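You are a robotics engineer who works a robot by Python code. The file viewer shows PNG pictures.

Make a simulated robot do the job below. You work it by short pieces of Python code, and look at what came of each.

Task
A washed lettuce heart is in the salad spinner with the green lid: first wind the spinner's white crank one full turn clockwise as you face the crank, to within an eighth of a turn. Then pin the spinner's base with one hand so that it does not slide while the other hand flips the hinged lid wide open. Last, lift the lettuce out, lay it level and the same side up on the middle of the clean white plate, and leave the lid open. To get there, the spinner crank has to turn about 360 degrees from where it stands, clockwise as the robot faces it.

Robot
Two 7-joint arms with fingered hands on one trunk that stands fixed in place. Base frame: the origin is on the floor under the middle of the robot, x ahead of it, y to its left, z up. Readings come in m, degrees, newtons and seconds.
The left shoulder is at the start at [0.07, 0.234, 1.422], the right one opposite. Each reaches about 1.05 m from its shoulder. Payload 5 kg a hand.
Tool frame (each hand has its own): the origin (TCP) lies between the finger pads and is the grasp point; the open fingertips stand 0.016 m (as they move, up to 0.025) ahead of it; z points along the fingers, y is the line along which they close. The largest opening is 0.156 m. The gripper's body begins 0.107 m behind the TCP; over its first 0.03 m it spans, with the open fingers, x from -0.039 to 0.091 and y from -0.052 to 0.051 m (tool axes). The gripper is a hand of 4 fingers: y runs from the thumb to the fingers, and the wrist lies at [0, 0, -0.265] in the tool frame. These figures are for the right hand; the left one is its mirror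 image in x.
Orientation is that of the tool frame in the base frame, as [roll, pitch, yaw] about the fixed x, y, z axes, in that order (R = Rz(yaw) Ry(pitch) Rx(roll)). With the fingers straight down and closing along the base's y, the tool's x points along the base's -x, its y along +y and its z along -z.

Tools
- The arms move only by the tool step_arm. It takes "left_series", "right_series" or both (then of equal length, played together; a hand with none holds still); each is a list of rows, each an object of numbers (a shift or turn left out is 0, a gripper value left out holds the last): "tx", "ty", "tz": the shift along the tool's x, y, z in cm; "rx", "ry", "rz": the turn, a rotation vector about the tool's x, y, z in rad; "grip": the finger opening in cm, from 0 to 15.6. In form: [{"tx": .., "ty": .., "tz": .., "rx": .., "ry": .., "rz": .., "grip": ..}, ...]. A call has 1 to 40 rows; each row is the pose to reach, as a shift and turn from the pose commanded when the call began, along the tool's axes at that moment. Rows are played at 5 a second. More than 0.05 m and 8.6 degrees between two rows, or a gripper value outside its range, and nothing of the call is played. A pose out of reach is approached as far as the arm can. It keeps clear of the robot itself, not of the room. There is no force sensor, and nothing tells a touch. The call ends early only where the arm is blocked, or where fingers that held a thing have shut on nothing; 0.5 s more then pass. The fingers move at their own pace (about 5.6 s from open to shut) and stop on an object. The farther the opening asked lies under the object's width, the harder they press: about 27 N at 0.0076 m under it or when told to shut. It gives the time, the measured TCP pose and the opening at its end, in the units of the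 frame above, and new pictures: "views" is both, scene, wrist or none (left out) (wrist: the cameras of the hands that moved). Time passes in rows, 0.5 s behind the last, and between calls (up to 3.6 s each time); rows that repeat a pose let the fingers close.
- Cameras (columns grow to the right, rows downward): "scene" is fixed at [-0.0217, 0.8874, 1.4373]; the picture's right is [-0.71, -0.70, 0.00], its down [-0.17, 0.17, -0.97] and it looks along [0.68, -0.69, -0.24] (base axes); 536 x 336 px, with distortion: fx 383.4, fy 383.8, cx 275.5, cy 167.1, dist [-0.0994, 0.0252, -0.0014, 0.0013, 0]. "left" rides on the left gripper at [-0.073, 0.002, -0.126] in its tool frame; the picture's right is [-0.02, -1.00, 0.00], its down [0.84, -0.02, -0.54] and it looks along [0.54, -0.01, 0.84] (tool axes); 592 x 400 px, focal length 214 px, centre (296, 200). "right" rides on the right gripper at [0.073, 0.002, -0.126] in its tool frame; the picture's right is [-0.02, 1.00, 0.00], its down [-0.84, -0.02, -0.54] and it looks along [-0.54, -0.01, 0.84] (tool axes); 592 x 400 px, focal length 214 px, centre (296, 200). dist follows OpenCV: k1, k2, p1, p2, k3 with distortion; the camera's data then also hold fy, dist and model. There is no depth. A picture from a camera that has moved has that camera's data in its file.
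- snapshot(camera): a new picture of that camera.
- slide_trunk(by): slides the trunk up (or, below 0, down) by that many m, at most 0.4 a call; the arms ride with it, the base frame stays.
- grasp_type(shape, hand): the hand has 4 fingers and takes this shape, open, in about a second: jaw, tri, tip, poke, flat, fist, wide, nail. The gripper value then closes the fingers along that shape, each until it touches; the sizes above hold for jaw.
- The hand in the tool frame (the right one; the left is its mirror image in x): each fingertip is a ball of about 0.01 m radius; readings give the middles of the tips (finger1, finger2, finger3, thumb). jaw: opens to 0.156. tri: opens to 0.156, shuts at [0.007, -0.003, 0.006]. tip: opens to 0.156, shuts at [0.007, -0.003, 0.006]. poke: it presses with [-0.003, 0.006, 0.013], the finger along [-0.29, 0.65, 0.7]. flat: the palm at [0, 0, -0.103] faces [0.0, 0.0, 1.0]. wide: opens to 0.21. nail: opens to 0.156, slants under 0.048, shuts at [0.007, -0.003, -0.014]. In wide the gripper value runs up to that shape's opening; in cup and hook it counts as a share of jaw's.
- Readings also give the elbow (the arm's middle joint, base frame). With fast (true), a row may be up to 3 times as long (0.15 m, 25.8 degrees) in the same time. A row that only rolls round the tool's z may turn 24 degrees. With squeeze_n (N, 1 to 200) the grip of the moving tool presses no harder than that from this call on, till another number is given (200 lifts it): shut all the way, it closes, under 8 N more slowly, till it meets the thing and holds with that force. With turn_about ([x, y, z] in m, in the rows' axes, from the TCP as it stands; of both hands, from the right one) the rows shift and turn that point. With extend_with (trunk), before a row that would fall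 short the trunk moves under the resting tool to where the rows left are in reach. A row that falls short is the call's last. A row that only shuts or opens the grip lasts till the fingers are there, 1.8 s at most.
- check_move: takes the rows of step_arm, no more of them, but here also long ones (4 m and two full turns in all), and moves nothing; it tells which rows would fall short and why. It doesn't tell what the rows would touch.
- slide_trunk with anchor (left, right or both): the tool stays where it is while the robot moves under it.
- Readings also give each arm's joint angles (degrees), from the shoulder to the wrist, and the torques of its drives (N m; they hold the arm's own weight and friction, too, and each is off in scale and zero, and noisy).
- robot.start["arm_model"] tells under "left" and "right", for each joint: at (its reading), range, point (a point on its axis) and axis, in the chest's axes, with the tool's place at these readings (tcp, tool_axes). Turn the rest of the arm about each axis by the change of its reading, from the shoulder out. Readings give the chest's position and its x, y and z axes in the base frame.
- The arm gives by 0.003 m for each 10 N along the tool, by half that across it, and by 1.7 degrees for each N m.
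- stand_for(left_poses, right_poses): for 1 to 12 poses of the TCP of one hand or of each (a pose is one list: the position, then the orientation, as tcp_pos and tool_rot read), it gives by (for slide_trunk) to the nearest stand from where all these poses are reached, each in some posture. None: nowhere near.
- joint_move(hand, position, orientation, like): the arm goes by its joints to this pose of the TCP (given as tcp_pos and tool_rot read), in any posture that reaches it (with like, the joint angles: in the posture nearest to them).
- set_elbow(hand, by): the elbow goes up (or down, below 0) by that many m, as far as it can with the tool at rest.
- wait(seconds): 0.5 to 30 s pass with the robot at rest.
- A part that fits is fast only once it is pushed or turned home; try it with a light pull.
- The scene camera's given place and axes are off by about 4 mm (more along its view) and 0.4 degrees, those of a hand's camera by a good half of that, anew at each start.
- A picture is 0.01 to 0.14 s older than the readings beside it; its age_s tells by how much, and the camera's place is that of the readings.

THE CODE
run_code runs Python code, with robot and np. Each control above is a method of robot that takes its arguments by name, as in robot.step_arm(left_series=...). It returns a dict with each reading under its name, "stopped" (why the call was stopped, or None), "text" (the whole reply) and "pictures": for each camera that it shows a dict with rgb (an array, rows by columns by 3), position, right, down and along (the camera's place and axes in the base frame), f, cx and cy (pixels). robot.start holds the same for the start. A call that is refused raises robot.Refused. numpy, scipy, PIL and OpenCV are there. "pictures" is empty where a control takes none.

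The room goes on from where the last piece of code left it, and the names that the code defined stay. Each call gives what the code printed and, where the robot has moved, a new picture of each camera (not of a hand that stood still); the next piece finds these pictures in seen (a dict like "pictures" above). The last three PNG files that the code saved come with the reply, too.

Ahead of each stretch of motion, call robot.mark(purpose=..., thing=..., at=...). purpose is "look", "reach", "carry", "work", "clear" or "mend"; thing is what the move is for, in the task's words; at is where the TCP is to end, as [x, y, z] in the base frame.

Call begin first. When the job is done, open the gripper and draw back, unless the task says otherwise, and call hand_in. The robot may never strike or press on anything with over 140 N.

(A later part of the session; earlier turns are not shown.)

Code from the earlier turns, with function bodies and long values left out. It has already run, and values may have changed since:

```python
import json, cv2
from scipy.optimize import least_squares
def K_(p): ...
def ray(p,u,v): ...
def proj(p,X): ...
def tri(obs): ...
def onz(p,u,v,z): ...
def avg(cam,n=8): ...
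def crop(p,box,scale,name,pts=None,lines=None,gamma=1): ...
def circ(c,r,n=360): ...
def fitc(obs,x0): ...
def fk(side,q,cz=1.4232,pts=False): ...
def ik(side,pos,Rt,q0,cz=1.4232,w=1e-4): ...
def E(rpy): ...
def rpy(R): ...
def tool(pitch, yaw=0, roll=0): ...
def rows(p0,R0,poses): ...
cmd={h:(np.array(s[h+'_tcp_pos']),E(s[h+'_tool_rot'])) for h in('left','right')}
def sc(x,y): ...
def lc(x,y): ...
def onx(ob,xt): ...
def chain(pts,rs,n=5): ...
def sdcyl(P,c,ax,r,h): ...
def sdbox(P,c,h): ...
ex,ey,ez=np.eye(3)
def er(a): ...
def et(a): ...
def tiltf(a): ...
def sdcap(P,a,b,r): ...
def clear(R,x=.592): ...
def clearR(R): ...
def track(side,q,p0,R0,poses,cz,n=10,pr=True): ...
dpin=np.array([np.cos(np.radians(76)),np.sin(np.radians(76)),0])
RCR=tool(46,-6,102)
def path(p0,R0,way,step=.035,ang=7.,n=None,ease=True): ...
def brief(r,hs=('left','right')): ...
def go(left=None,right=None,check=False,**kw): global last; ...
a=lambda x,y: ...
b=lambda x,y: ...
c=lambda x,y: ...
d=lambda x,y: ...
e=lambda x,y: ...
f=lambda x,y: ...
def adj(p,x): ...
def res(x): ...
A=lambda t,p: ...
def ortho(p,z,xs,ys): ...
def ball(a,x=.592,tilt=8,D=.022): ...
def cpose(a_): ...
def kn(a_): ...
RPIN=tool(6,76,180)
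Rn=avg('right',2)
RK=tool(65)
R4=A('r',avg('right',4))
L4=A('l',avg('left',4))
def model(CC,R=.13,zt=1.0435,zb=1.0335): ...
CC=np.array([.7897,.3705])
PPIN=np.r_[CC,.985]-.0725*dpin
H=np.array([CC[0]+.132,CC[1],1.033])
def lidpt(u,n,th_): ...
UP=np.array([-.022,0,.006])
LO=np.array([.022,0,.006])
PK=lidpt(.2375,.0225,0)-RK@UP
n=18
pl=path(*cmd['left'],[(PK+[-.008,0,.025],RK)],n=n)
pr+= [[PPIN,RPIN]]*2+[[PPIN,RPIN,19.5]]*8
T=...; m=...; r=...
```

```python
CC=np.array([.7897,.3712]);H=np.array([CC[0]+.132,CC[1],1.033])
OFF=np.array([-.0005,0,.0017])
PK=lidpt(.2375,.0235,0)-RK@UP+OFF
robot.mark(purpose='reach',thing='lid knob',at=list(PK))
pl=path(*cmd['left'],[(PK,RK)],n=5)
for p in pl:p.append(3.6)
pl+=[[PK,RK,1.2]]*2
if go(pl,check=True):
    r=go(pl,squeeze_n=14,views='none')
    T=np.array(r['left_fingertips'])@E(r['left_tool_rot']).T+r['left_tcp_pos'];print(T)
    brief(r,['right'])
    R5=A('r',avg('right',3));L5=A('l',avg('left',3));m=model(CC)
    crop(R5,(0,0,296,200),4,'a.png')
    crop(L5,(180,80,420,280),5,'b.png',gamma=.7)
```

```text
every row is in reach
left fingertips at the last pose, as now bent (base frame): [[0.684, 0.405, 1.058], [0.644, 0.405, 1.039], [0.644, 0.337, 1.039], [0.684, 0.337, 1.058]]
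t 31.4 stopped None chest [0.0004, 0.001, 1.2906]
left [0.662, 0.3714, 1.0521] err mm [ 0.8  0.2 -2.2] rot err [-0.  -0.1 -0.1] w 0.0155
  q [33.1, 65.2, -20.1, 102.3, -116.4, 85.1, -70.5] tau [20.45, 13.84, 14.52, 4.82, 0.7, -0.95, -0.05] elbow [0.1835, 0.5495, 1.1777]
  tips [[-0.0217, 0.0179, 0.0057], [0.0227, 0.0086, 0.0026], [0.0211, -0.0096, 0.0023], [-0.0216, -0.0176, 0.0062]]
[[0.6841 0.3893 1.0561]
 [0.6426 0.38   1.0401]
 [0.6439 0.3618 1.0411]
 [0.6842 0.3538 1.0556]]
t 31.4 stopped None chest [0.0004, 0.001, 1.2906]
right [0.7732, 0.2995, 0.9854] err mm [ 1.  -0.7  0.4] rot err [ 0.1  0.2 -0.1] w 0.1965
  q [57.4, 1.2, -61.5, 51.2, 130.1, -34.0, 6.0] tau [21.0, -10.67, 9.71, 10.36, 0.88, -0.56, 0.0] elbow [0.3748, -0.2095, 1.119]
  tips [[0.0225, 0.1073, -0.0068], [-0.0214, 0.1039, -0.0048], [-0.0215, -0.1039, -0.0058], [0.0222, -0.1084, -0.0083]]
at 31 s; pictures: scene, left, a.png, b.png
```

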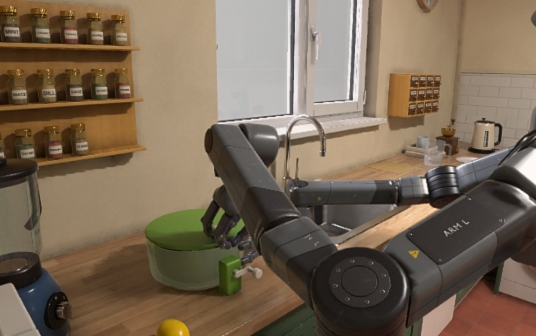

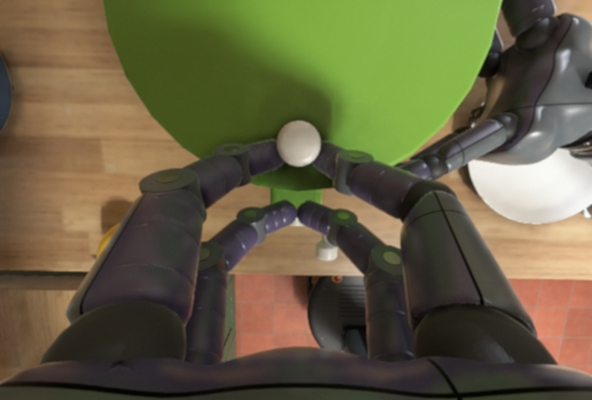

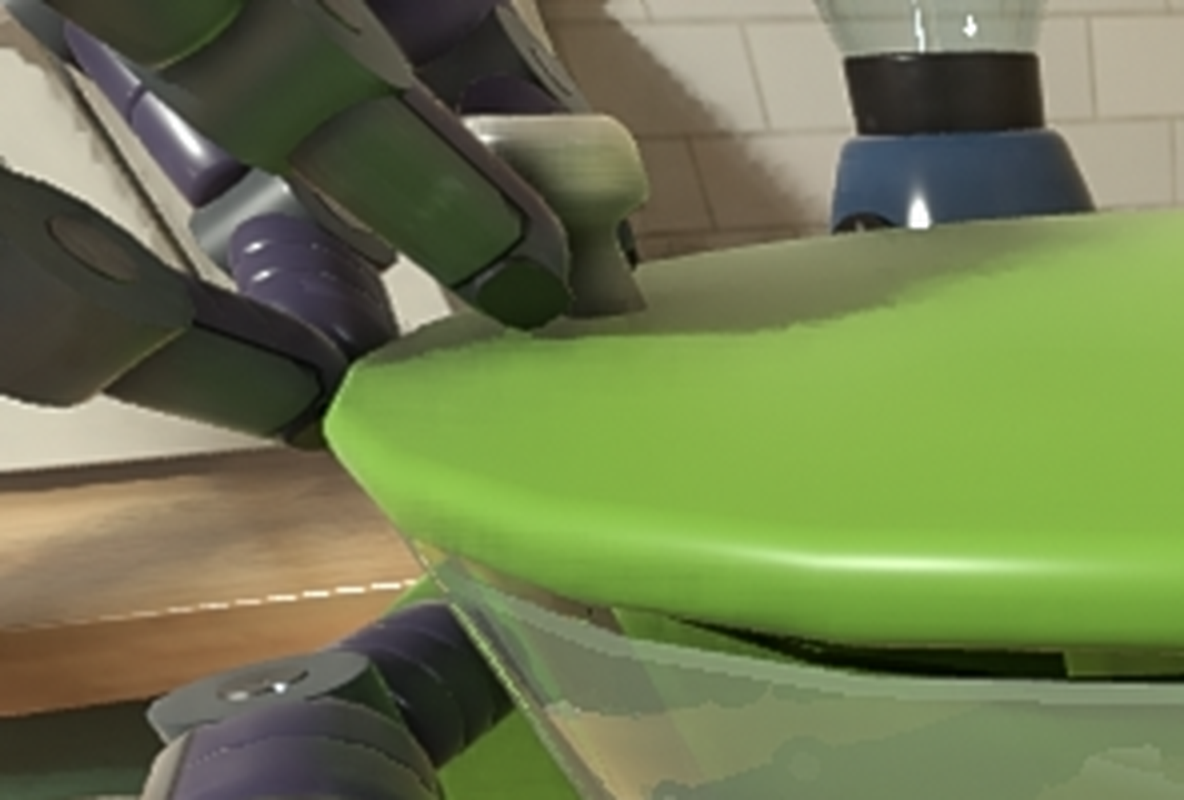

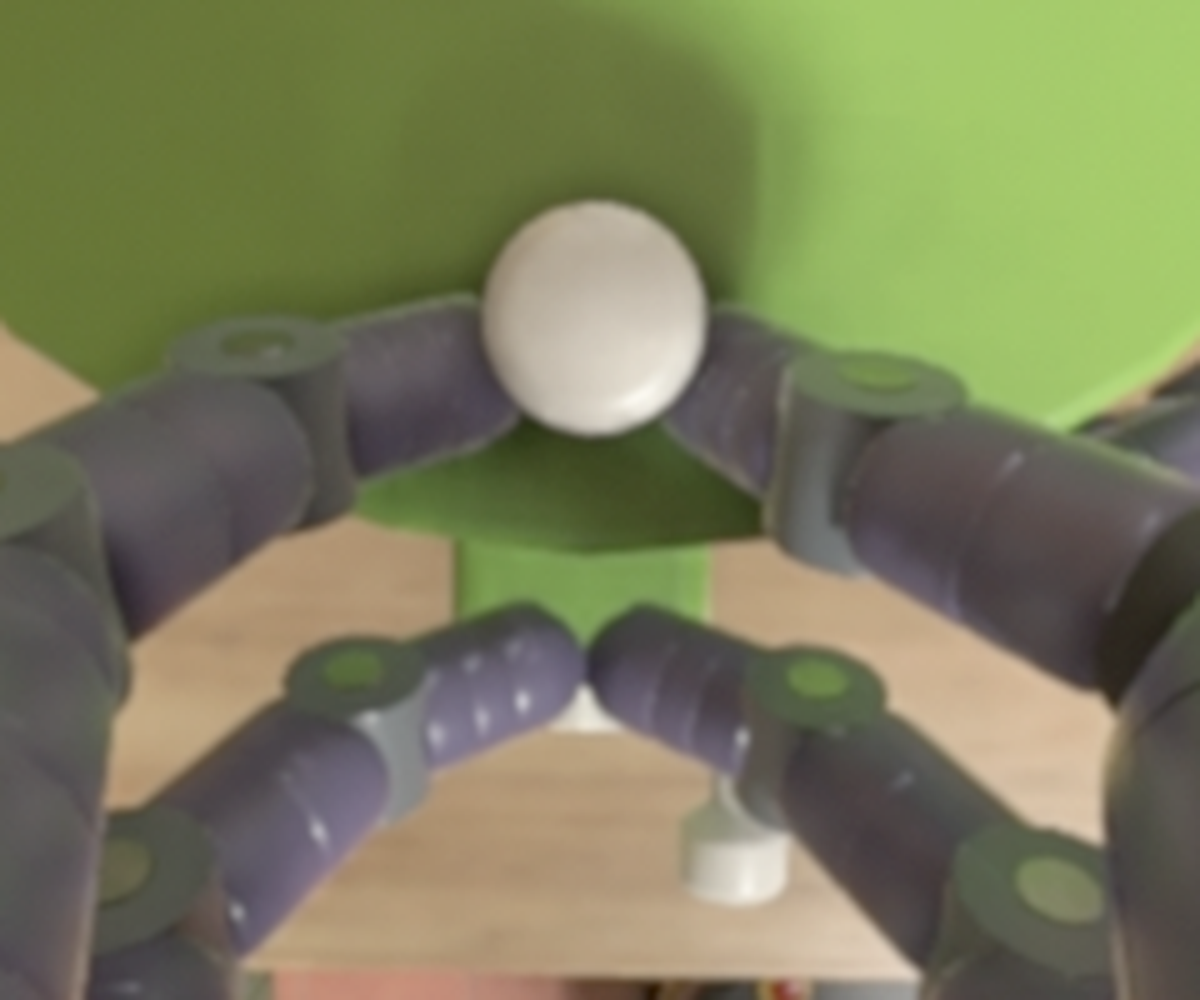

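```python
PV=RK.T@(lidpt(.235,.0255,0)-cmd['left'][0]);print(PV)
def kpose(th_):
    R=tool(65-11*th_/42.);return [lidpt(.235+.001*min(th_/15,1),.0255,th_)-R@PV,R]
pl=[kpose(t) for t in[.7,2,4,6.5,9,11.5,14,16.5,19,22,25,28,31,34,37,39.5,41.2,42]]
robot.mark(purpose='work',thing='hinged lid',at=list(pl[-1][0]))
def lidmodel(th_):
    t=np.linspace(0,2*np.pi,120)
    return [np.array([lidpt(uc+r_*np.cos(a_),n_,th_)+[0,r_*np.sin(a_),0] for a_ in t]) for uc,r_,n_ in[(.132,.13,.0105),(.132,.13,.0005),(.232,.013,.036)]]+[circ([*CC,1.031],.129)]
if go(pl,check=True):
    r=go(pl,views='none');brief(r,['right'])
    R5=A('r',avg('right',3));L5=A('l',avg('left',3));S5=A('s',avg('scene',3));m=lidmodel(42)
    crop(R5,(0,0,592,300),2,'a.png',lines=m)
    crop(L5,(180,80,420,280),5,'b.png',gamma=.7)
    crop(S5,(120,100,320,310),5,'c.png',lines=m,gamma=.8)
```

```text
[-0.0248  0.      0.007 ]
every row is in reach
left fingertips at the last pose, as now bent (base frame): [[0.761, 0.388, 1.208], [0.724, 0.38, 1.185], [0.724, 0.362, 1.185], [0.761, 0.354, 1.208]]
t 35.4 stopped None chest [-0.0008, 0.0005, 1.2935]
left [0.7381, 0.3705, 1.2036] err mm [-1.1 -0.7  2.7] rot err [ 0.1 -0.1  0.2] w 0.0145
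  q [52.8, 55.9, -21.4, 93.6, -122.6, 90.8, -75.1] tau [21.22, 7.93, 11.34, 4.09, 0.46, -1.49, -0.18] elbow [0.2531, 0.5174, 1.1919]
  tips [[-0.0218, 0.0136, 0.0053], [0.0227, 0.0086, 0.0026], [0.0211, -0.0096, 0.0023], [-0.0226, -0.0142, 0.0051]]
t 35.4 stopped None chest [-0.0008, 0.0005, 1.2935]
right [0.7716, 0.2996, 0.9847] err mm [-0.6 -0.6 -0.3] rot err [ 0.1  0.3 -0. ] w 0.1966
  q [57.3, 1.0, -61.3, 50.7, 130.1, -34.2, 5.7] tau [20.89, -10.01, 9.87, 10.42, 0.96, -0.68, -0.04] elbow [0.3719, -0.2095, 1.1146]
  tips [[0.0211, 0.1073, -0.007], [-0.022, 0.1054, -0.006], [-0.0215, -0.1039, -0.0058], [0.0222, -0.1084, -0.0083]]
at 35 s; pictures: scene, left, a.png, b.png, c.png
```

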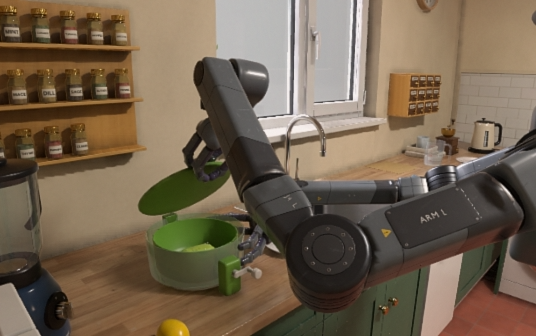

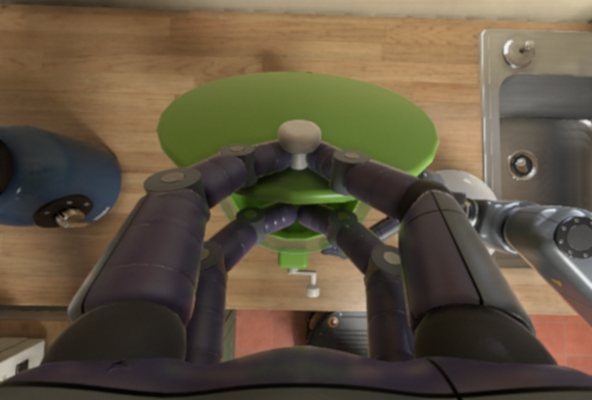

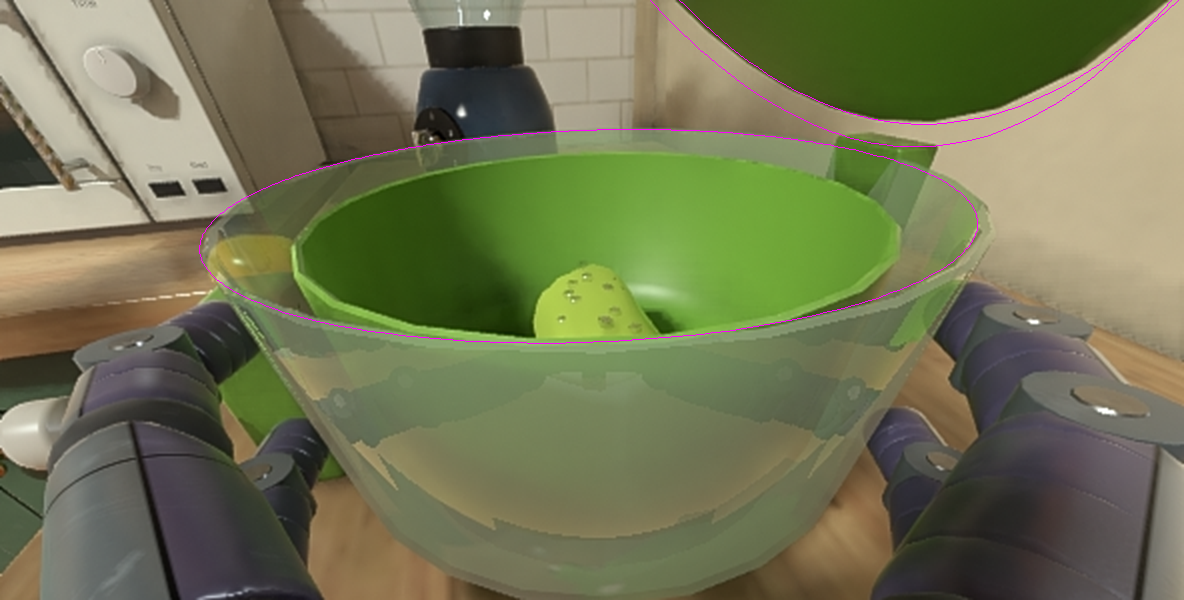

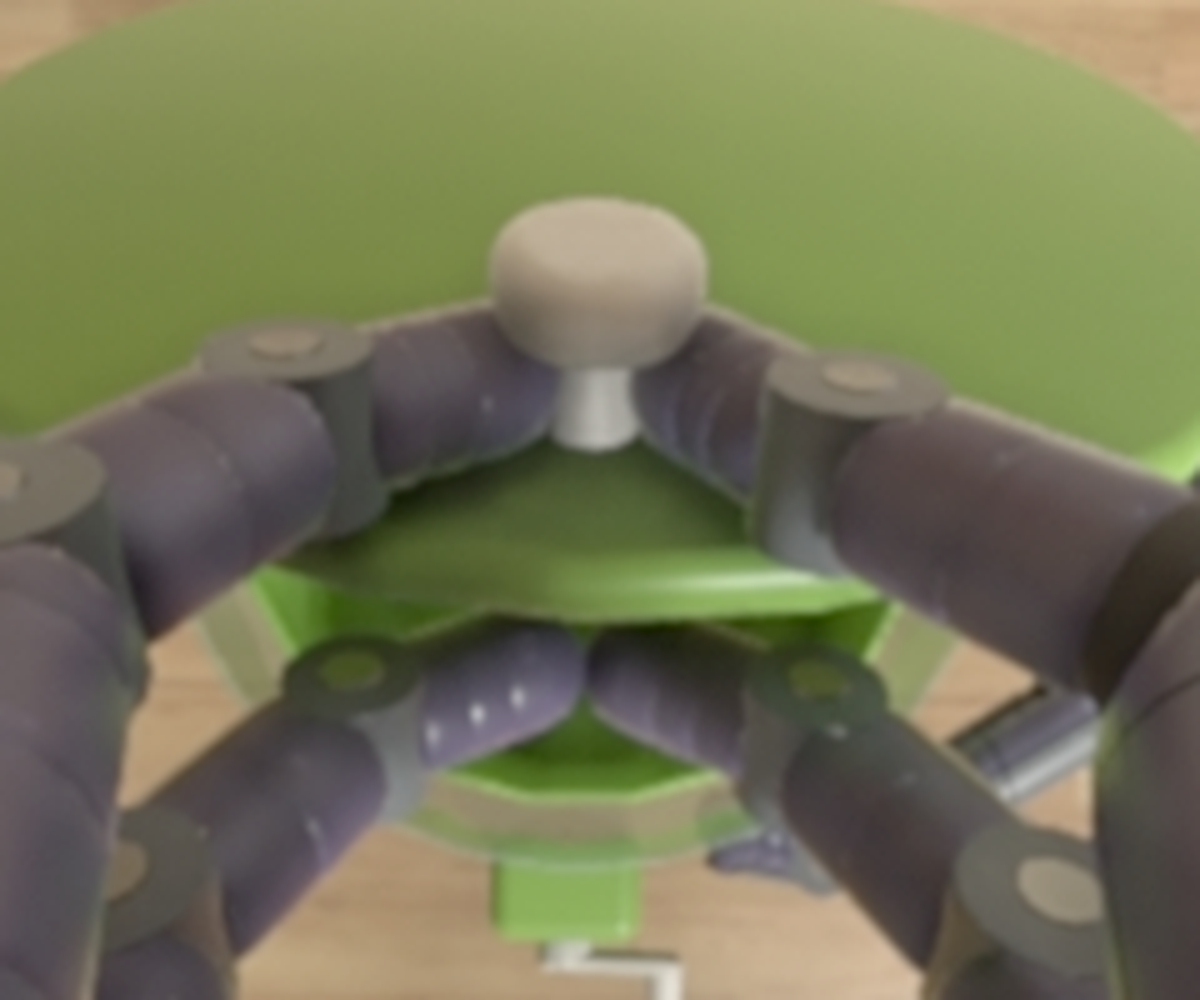

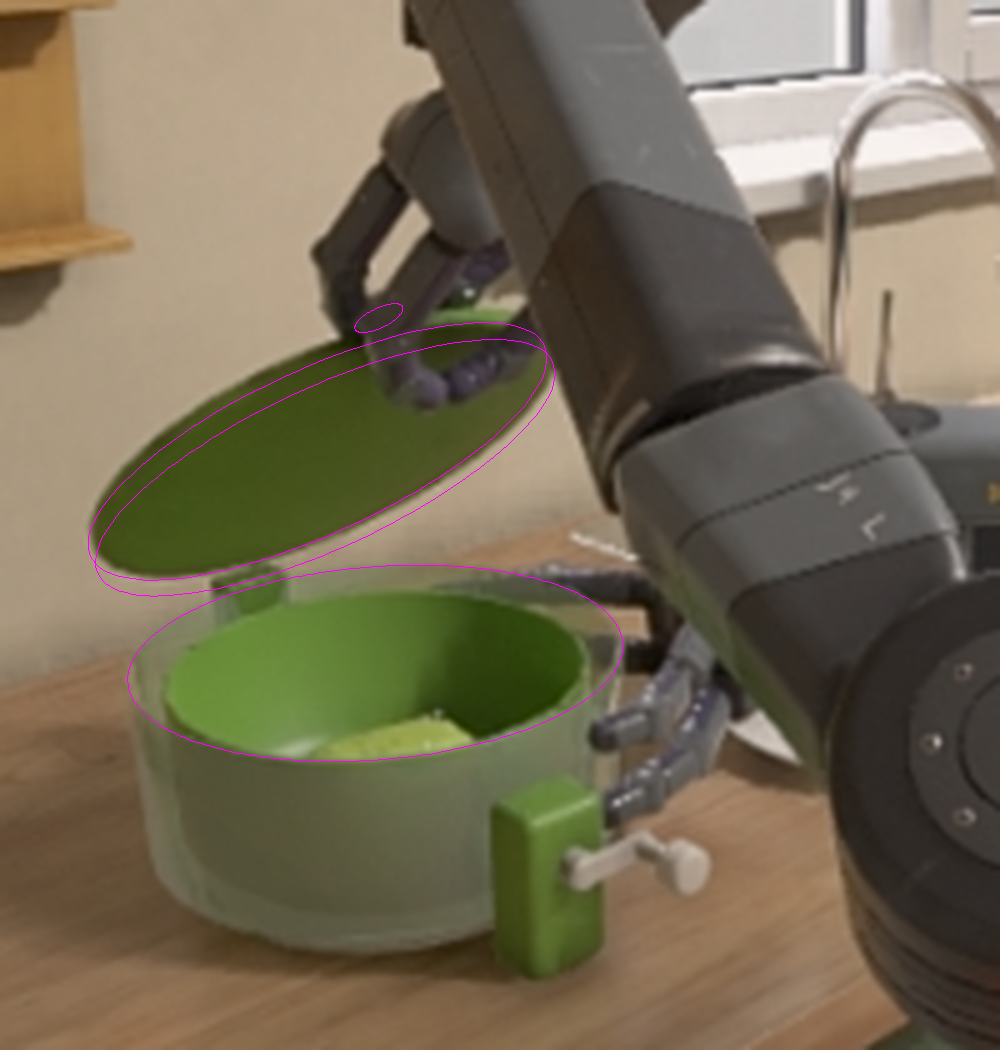

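```python
crop(R5,(296,0,592,150),4,'a.png',gamma=.7)
crop(L5,(140,50,460,310),3.6,'b.png',gamma=.7)
crop(S5,(125,145,255,255),8,'c.png',gamma=.7)
```

```text
at 35 s; pictures: a.png, b.png, c.png
```

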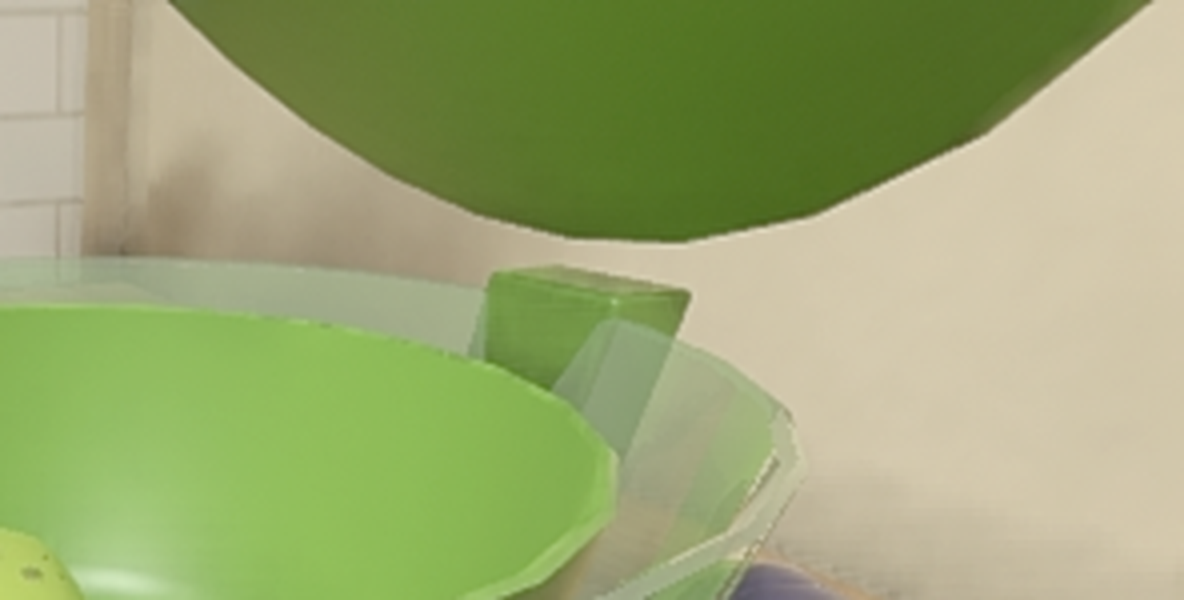

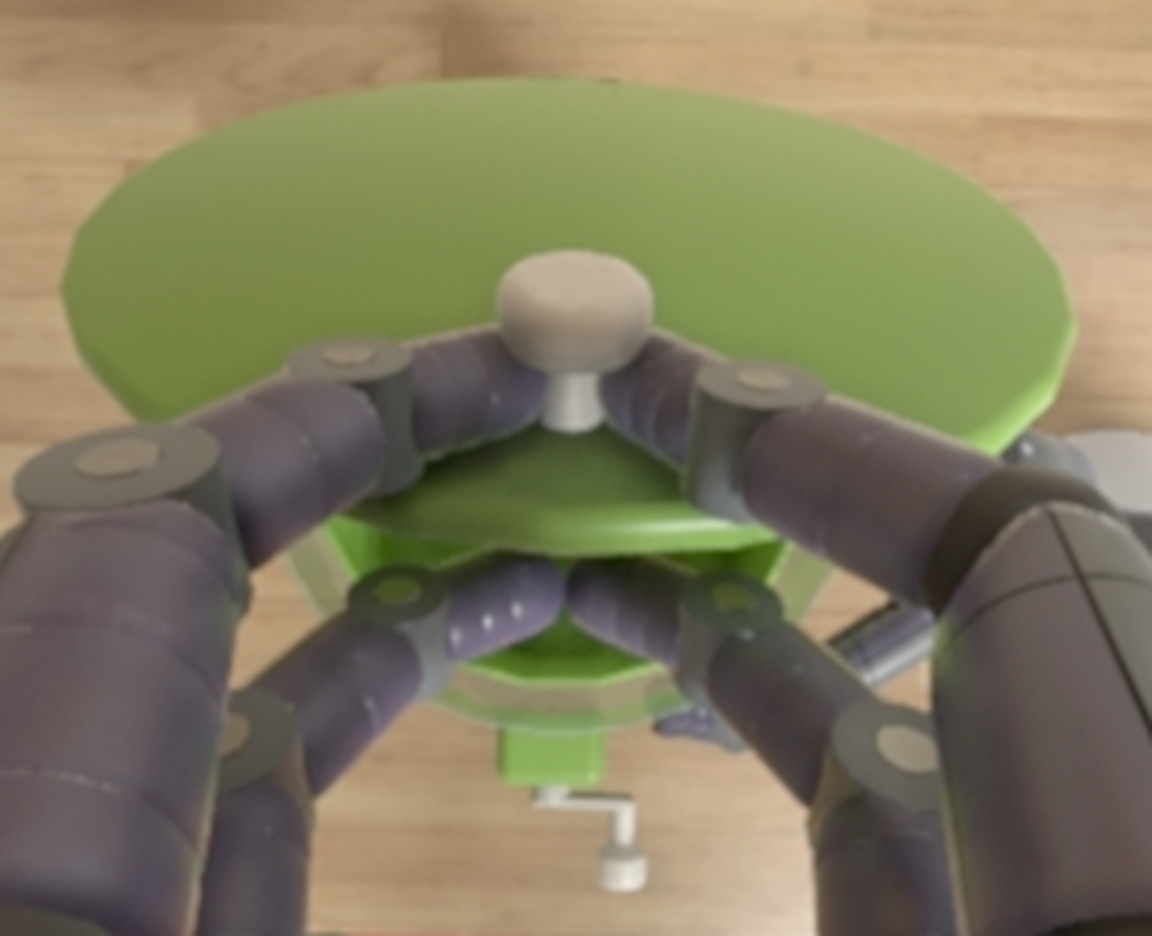

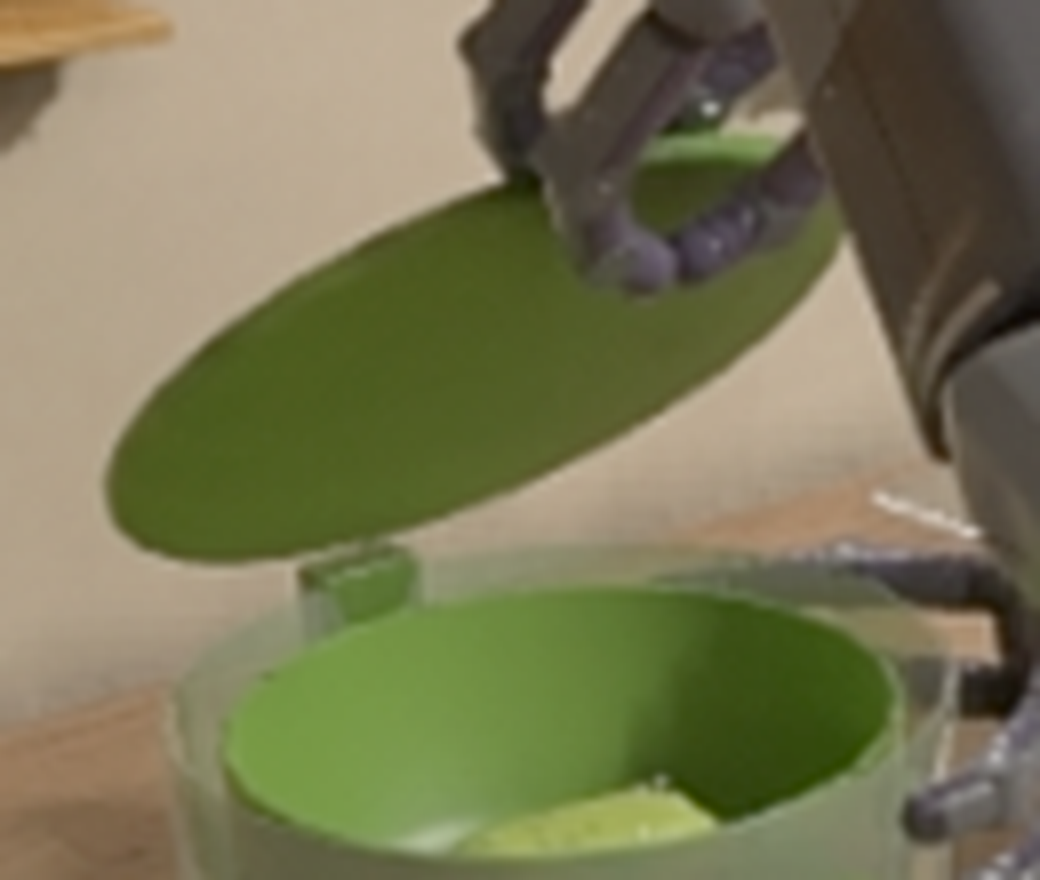

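```python
def lidcloud(c,th_,yaw=0):
    t=np.linspace(0,2*np.pi,180);a_=np.radians(th_);U=np.array([-np.cos(a_),0,np.sin(a_)]);N=np.array([np.sin(a_),0,np.cos(a_)]);Rz=E([0,0,yaw])
    return np.concatenate([c+(np.outer(r_*np.cos(t),U)+np.outer(r_*np.sin(t),ey)+n_*N)@Rz.T for r_,n_ in[(.126,.005),(.129,.0037),(.13,0),(.129,-.0037),(.126,-.005)]])
def fitlid(obs,x0):
    def res(x):
        P=lidcloud(x[:3],x[3],x[4]);o=[]
        for p,uv in obs:
            Q=P[(P-p['position'])@p['along']>.02]
            h=cv2.convexHull(proj(p,Q).astype(np.float32))
            o+=[cv2.pointPolygonTest(h,(float(u),float(v)),True) for u,v in uv]
        return np.array(o)
    sc_=np.array([.001,.001,.001,.3,.3])
    def jac(x): return np.array([(res(x+d_)-res(x-d_))/(2*d_.sum()) for d_ in np.diag(sc_*.3)]).T
    r=least_squares(res,np.array(x0,float),jac=jac,x_scale=sc_);return r.x,r.fun.round(1)
def cv(box,s_,pts): return [(box[0]+x/s_-.5,box[1]+y/s_-.5) for x,y in pts]
obs=[(R5,cv((296,0),4,[(170,3),(310,123),(475,213),(570,238),(690,241),(820,215),(990,133),(1150,4)])),
(L5,cv((140,50),3.6,[(62,290),(80,228),(190,137),(360,92),(560,77),(780,105),(960,175),(1055,260),(1077,325),(1055,398),(1000,450),(85,355),(130,412),(555,557),(680,551),(450,541)])),
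(S5,cv((125,145),8,[(500,183),(380,232),(250,312),(150,405),(105,490),(140,545),(230,564),(400,530),(560,467),(700,380),(810,285),(740,135)]))]
x,f_=fitlid(obs,[.83,.371,1.13,42,0]);print(x,f_)
# hinge from the two lid centres
def Rm(t): t=np.radians(t);return np.array([[np.cos(t),np.sin(t)],[-np.sin(t),np.cos(t)]])
c0=np.array([.7897,1.0385]);c1=x[[0,2]]
print('hinge',np.linalg.solve(np.eye(2)-Rm(x[3]),c1-Rm(x[3])@c0))
print('crank knob now',onz(L5,*cv((140,50),3.6,[(622,870)])[0],.9705),'was',onz(L4,150+610/3.6-.5,714/3.6-.5,.9705))
T=np.array(r['left_fingertips'])@E(r['left_tool_rot']).T+r['left_tcp_pos']
a_=np.radians(x[3]);U=np.array([-np.cos(a_),0,np.sin(a_)]);N=np.array([np.sin(a_),0,np.cos(a_)])
print((T-x[:3])@np.c_[U,ey,N])
print('hinge block',tri([(R5,*cv((296,0),4,[(617,298)])[0]),(S5,*cv((125,145),8,[(410,552)])[0])]),tri([(R5,*cv((296,0),4,[(492,275)])[0]),(S5,*cv((125,145),8,[(322,576)])[0])]))
```

```text
[ 0.8259  0.3696  1.1318 41.7328 -1.558 ] [ 0.   0.4  0.4  0.7  1.1  0.  -2.3 -2.3 -1.8  0.1  0.4  2.   1.1  0.6
  0.6  0.9  0.2 -0.   1.  -1.  -1.4 -1.3  0.4 -0.  -1.2 -1.4 -0.8  0.
 -0.4  0.5  0.4  0.9  1.   1.8  1.6 -1.2]
hinge [0.9301 1.0377]
crank knob now [0.5865 0.339  0.9705] was [0.5881 0.3367 0.9705]
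[[ 0.1036  0.0146  0.0154]
 [ 0.1156  0.0095 -0.0276]
 [ 0.1155 -0.0087 -0.0259]
 [ 0.1035 -0.0132  0.0162]]
hinge block (array([0.9203, 0.3515, 1.0353]), [array([ 0.5, -0.7]), array([0. , 0.2])]) (array([0.9192, 0.3882, 1.0355]), [array([ 0.8, -1.3]), array([0.1, 0.4])])
at 35 s; pictures: none, as the robot has not moved
```

```python
H=np.array([.931,.3678,1.038]);RY=E([0,0,-1.0])
def lidpt(u,n,th_): t=np.radians(th_);return H+RY@np.array([-u*np.cos(t)+n*np.sin(t),0,u*np.sin(t)+n*np.cos(t)])
OFF=np.array([.001,.0005,-.0025])
def upose(th_):
    R=tool(np.interp(th_,[39,46,90,130],[54,46,20,20]));u=np.interp(th_,[39,46,90],[.253,.247,.252])
    return [lidpt(u,-.0145,th_)-R@LO+OFF,R,4.0]
print(upose(39)[0],cmd['left'][0])
pl=[[*cmd['left'],4.0]]+[upose(t) for t in[40,41.5,43.5,46,49,52.5,56,60,64,68,72,76,80,83.5,86.5,88]]
robot.mark(purpose='work',thing='hinged lid',at=list(pl[-1][0]))
def lidmodel(th_):
    P=lidcloud(lidpt(.141,0,th_),th_,-1);return [P[360:540],P[720:],circ([*CC,1.031],.129)]
if go(pl,check=True):
    r=go(pl,views='none');brief(r,['right'])
    R5=A('r',avg('right',3));L5=A('l',avg('left',3));S5=A('s',avg('scene',3));m=lidmodel(88)
    crop(R5,(0,0,592,300),2,'a.png',lines=m)
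    crop(L5,(100,80,500,380),3,'b.png',gamma=.7,lines=m)
    crop(S5,(70,80,320,310),4.4,'c.png',lines=m,gamma=.8)
```

```text
[0.7406 0.3719 1.2012] [0.7392 0.3712 1.2009]
every row is in reach
left fingertips at the last pose, as now bent (base frame): [[0.924, 0.382, 1.327], [0.907, 0.378, 1.287], [0.907, 0.36, 1.287], [0.924, 0.355, 1.327]]
t 40.1 stopped None chest [0.0002, -0.0008, 1.2917]
left [0.9118, 0.3688, 1.3088] err mm [ 0.7  0.1 -0.5] rot err [0.1 0.1 0.1] w 0.0397
  q [59.7, 42.9, -21.7, 78.1, -138.1, 57.7, -81.4] tau [27.47, 6.89, 10.43, 8.5, 0.66, -1.57, 0.03] elbow [0.3137, 0.466, 1.1827]
  tips [[-0.0225, 0.0297, 0.0076], [0.0222, 0.0294, 0.0051], [0.0224, -0.0303, 0.0064], [-0.0225, -0.0301, 0.0066]]
t 40.1 stopped None chest [0.0002, -0.0008, 1.2917]
right [0.772, 0.2997, 0.9846] err mm [-0.2 -0.5 -0.4] rot err [ 0.1  0.2 -0.2] w 0.1969
  q [57.4, 1.1, -61.4, 51.1, 130.1, -34.0, 5.9] tau [20.86, -8.92, 9.86, 10.36, 0.76, -0.23, 0.0] elbow [0.3766, -0.2122, 1.1126]
  tips [[0.0211, 0.1073, -0.007], [-0.0222, 0.1047, -0.0052], [-0.0223, -0.105, -0.0062], [0.0218, -0.1086, -0.0089]]
at 40 s; pictures: scene, left, a.png, b.png, c.png
```

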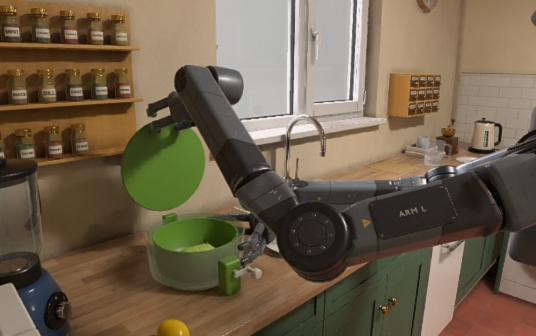

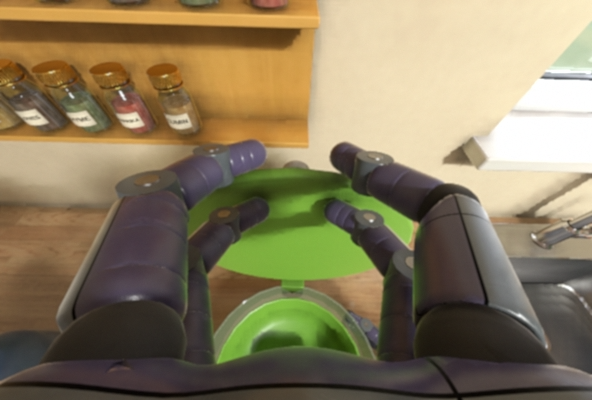

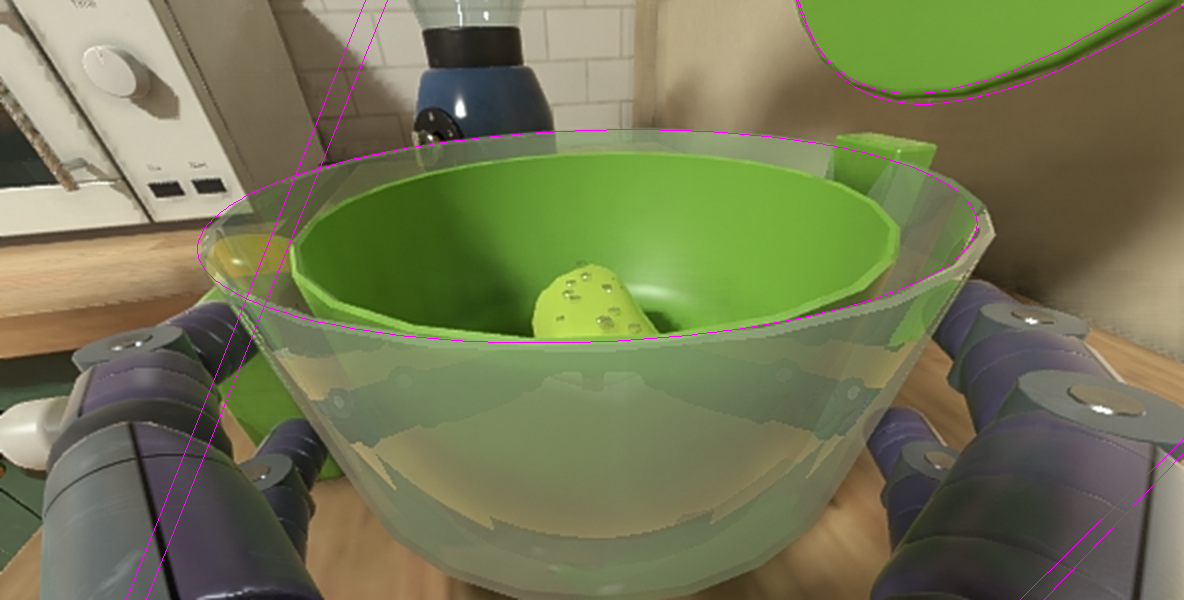

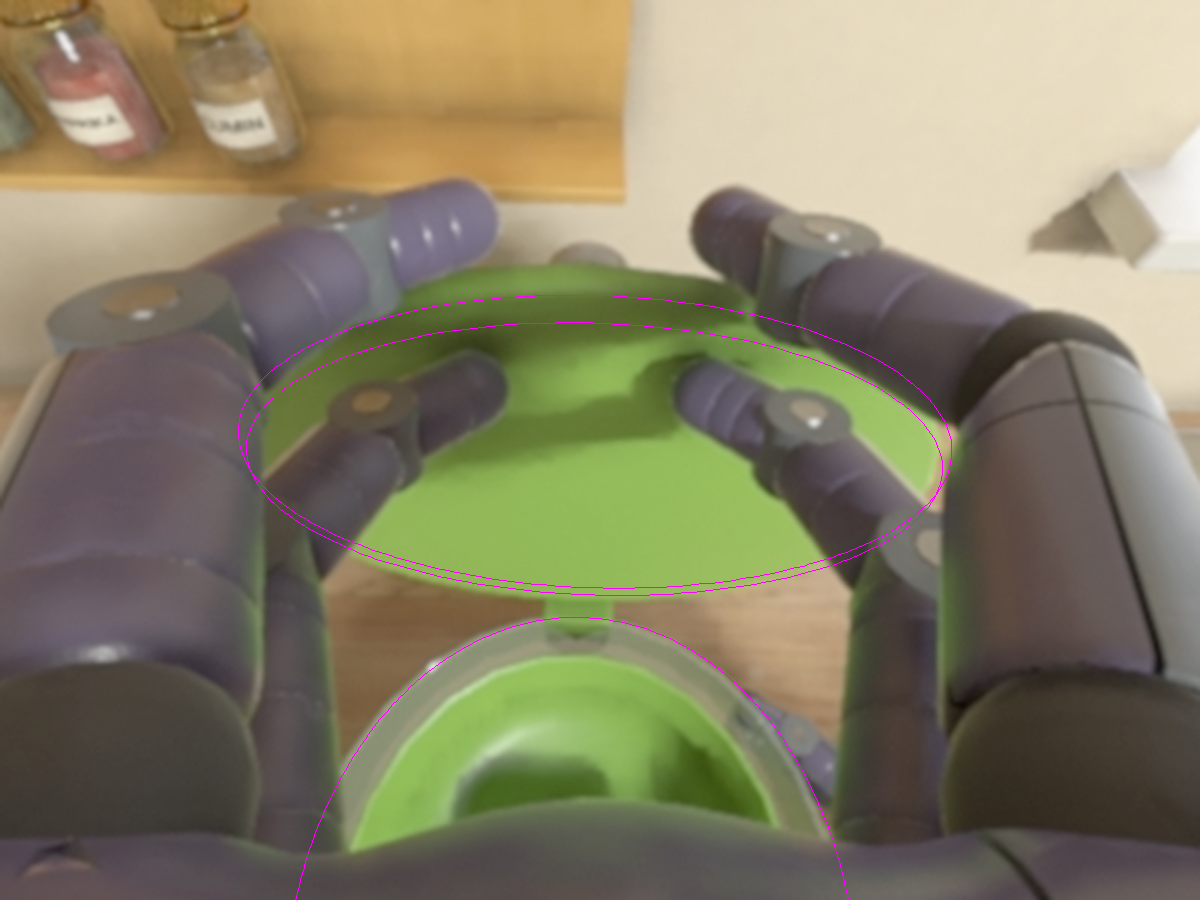

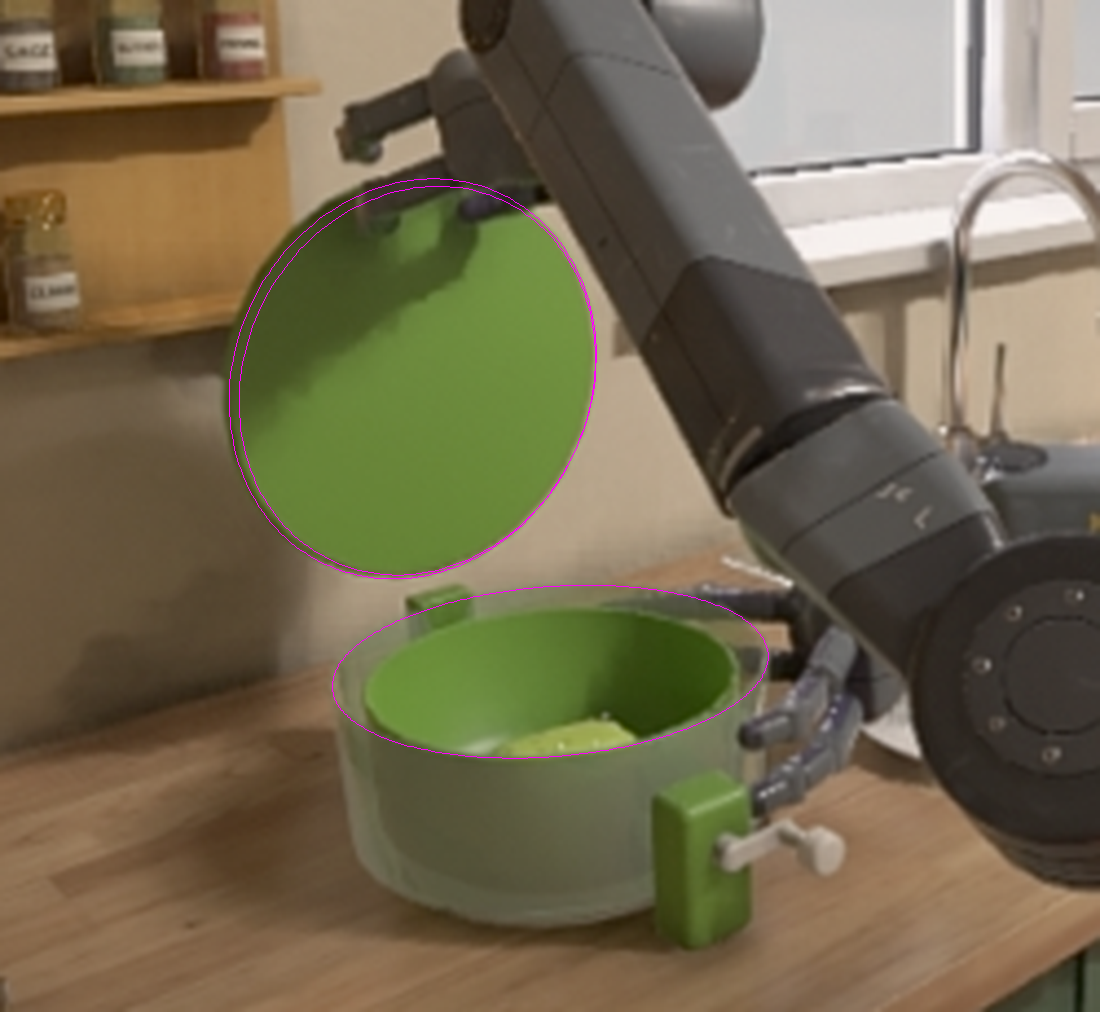

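```python
Sref=S5;Rref=R5
def shift(p,q,box):
    a=cv2.cvtColor(p['rgb'][box[1]:box[3],box[0]:box[2]],cv2.COLOR_RGB2GRAY).astype(np.float32);b=cv2.cvtColor(q['rgb'][box[1]:box[3],box[0]:box[2]],cv2.COLOR_RGB2GRAY).astype(np.float32)
    try: return cv2.findTransformECC(a,b,np.eye(2,3,dtype=np.float32),cv2.MOTION_TRANSLATION)[1][:,2].round(2)
    except Exception as ex_: return 'fail'
H=np.array([.932,.369,1.039]);OFF=np.array([0,0,0.])
def lidgo(ths):
    global R5,L5,S5
    pl=[upose(t) for t in ths]
    robot.mark(purpose='work',thing='hinged lid',at=list(pl[-1][0]))
    if go(pl,check=True):
        r=go(pl,views='none');brief(r,['right'])
        R5=A('r',avg('right',3));L5=A('l',avg('left',3));S5=A('s',avg('scene',4));m=lidmodel(ths[-1])
        print('crank shift px',shift(Sref,S5,(218,262,266,296)),'rim',shift(Sref,S5,(145,215,200,290)))
        crop(L5,(100,80,500,380),3,'b.png',gamma=.7,lines=m)
        crop(S5,(70,80,320,310),4.4,'c.png',lines=m,gamma=.8)
lidgo([89,91.5,94.5,97,99,100])
```

```text
every row is in reach
left fingertips at the last pose, as now bent (base frame): [[0.978, 0.399, 1.33], [0.962, 0.398, 1.289], [0.963, 0.339, 1.289], [0.977, 0.339, 1.33]]
t 41.8 stopped None chest [0.0005, 0.0009, 1.2923]
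left [0.9614, 0.3696, 1.3132] err mm [-2.   1.1  0.8] rot err [ 0.   0.3 -0.1] w 0.0394
  q [66.0, 36.9, -24.0, 65.6, -138.9, 52.8, -86.8] tau [29.19, 2.84, 7.82, 8.76, 0.73, -1.6, 0.02] elbow [0.3457, 0.4332, 1.2036]
  tips [[-0.0225, 0.0297, 0.0076], [0.0222, 0.0294, 0.0051], [0.0221, -0.028, 0.0058], [-0.0225, -0.0301, 0.0066]]
t 41.8 stopped None chest [0.0005, 0.0009, 1.2923]
right [0.7706, 0.3005, 0.9849] err mm [-1.6  0.3 -0.1] rot err [ 0.1  0.2 -0. ] w 0.1949
  q [57.4, 1.0, -61.4, 50.9, 130.0, -34.1, 6.0] tau [21.16, -8.49, 9.81, 9.99, 0.68, -0.38, -0.03] elbow [0.3705, -0.2094, 1.1126]
  tips [[0.0211, 0.1073, -0.007], [-0.0221, 0.1064, -0.007], [-0.0216, -0.1073, -0.0058], [0.0224, -0.1061, -0.0073]]
crank shift px [-6.92  4.81] rim [-11.88  -0.77]
at 42 s; pictures: scene, left, b.png, c.png
```

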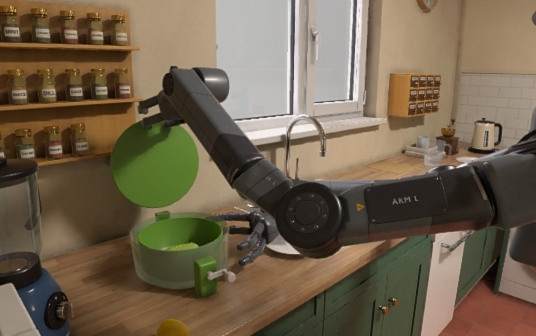

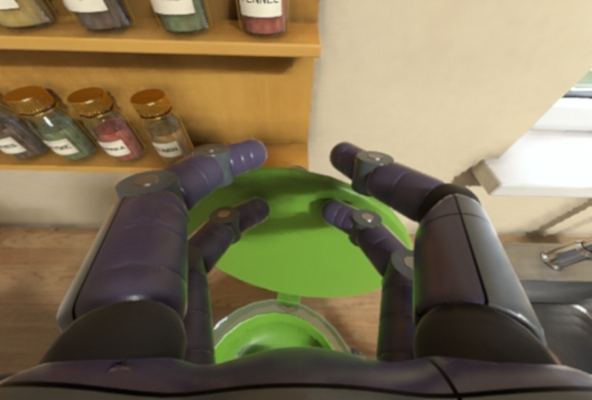

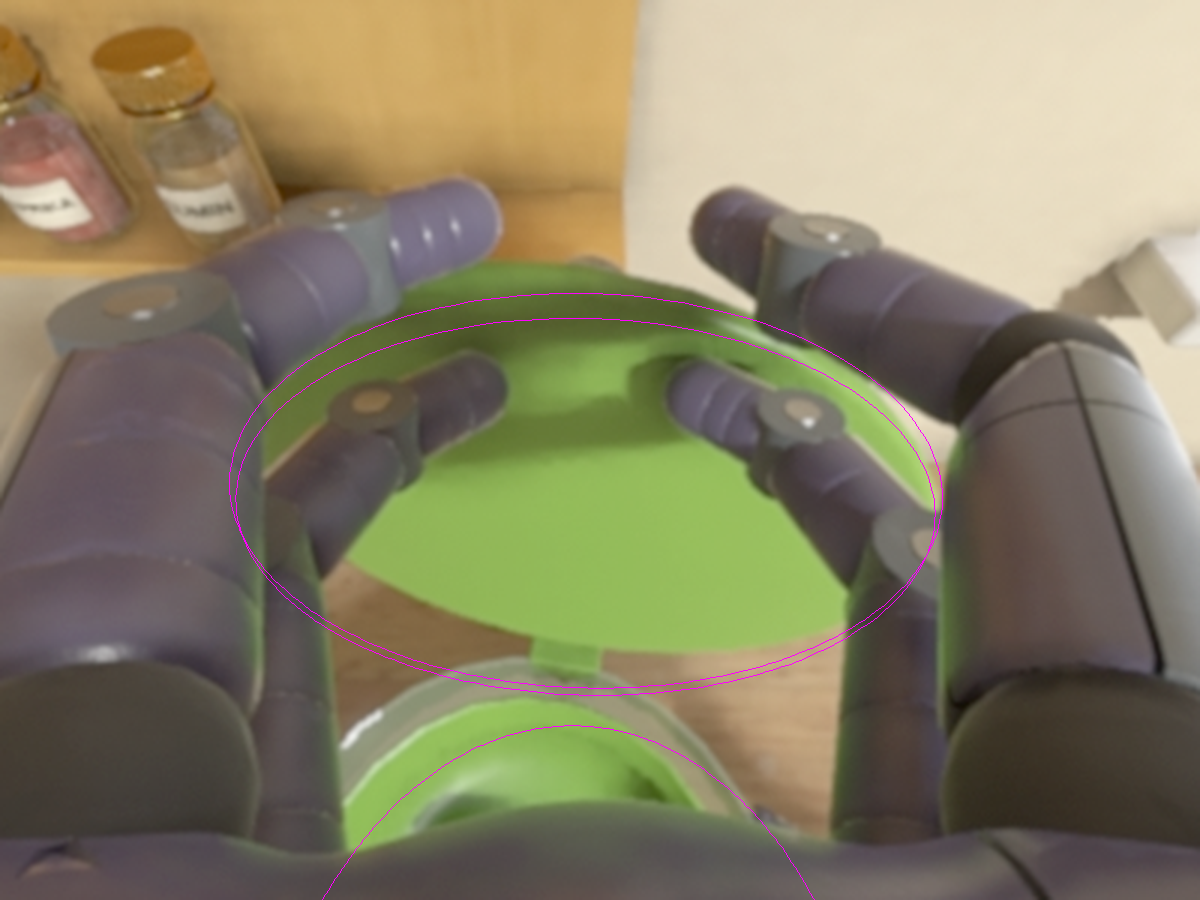

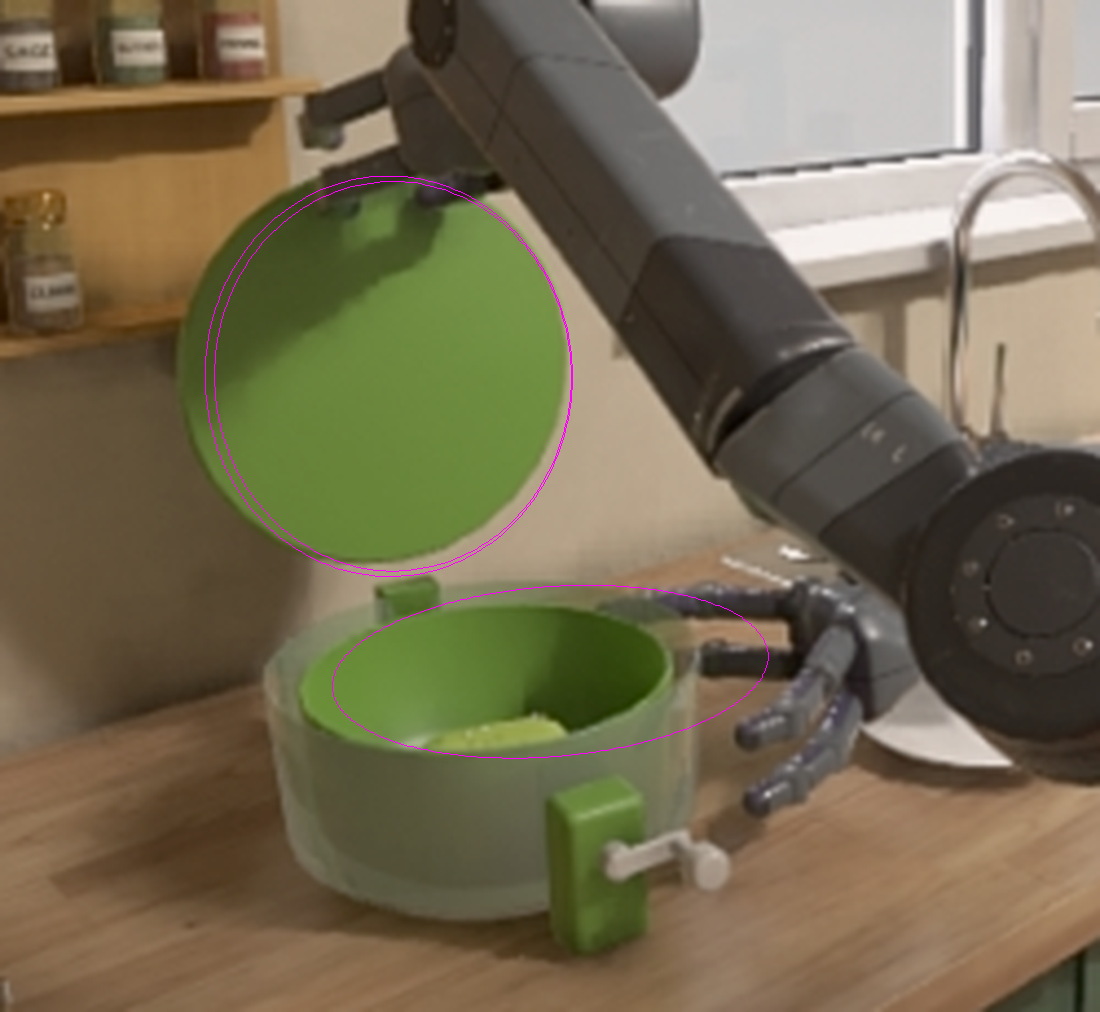

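```python
crop(R5,(0,0,592,300),2,'a.png',gamma=.8)
crop(L5,(170,150,430,370),4.5,'b.png',gamma=.8)
crop(S5,(100,110,280,305),6,'c.png',gamma=.7)
```

```text
at 42 s; pictures: a.png, b.png, c.png
```

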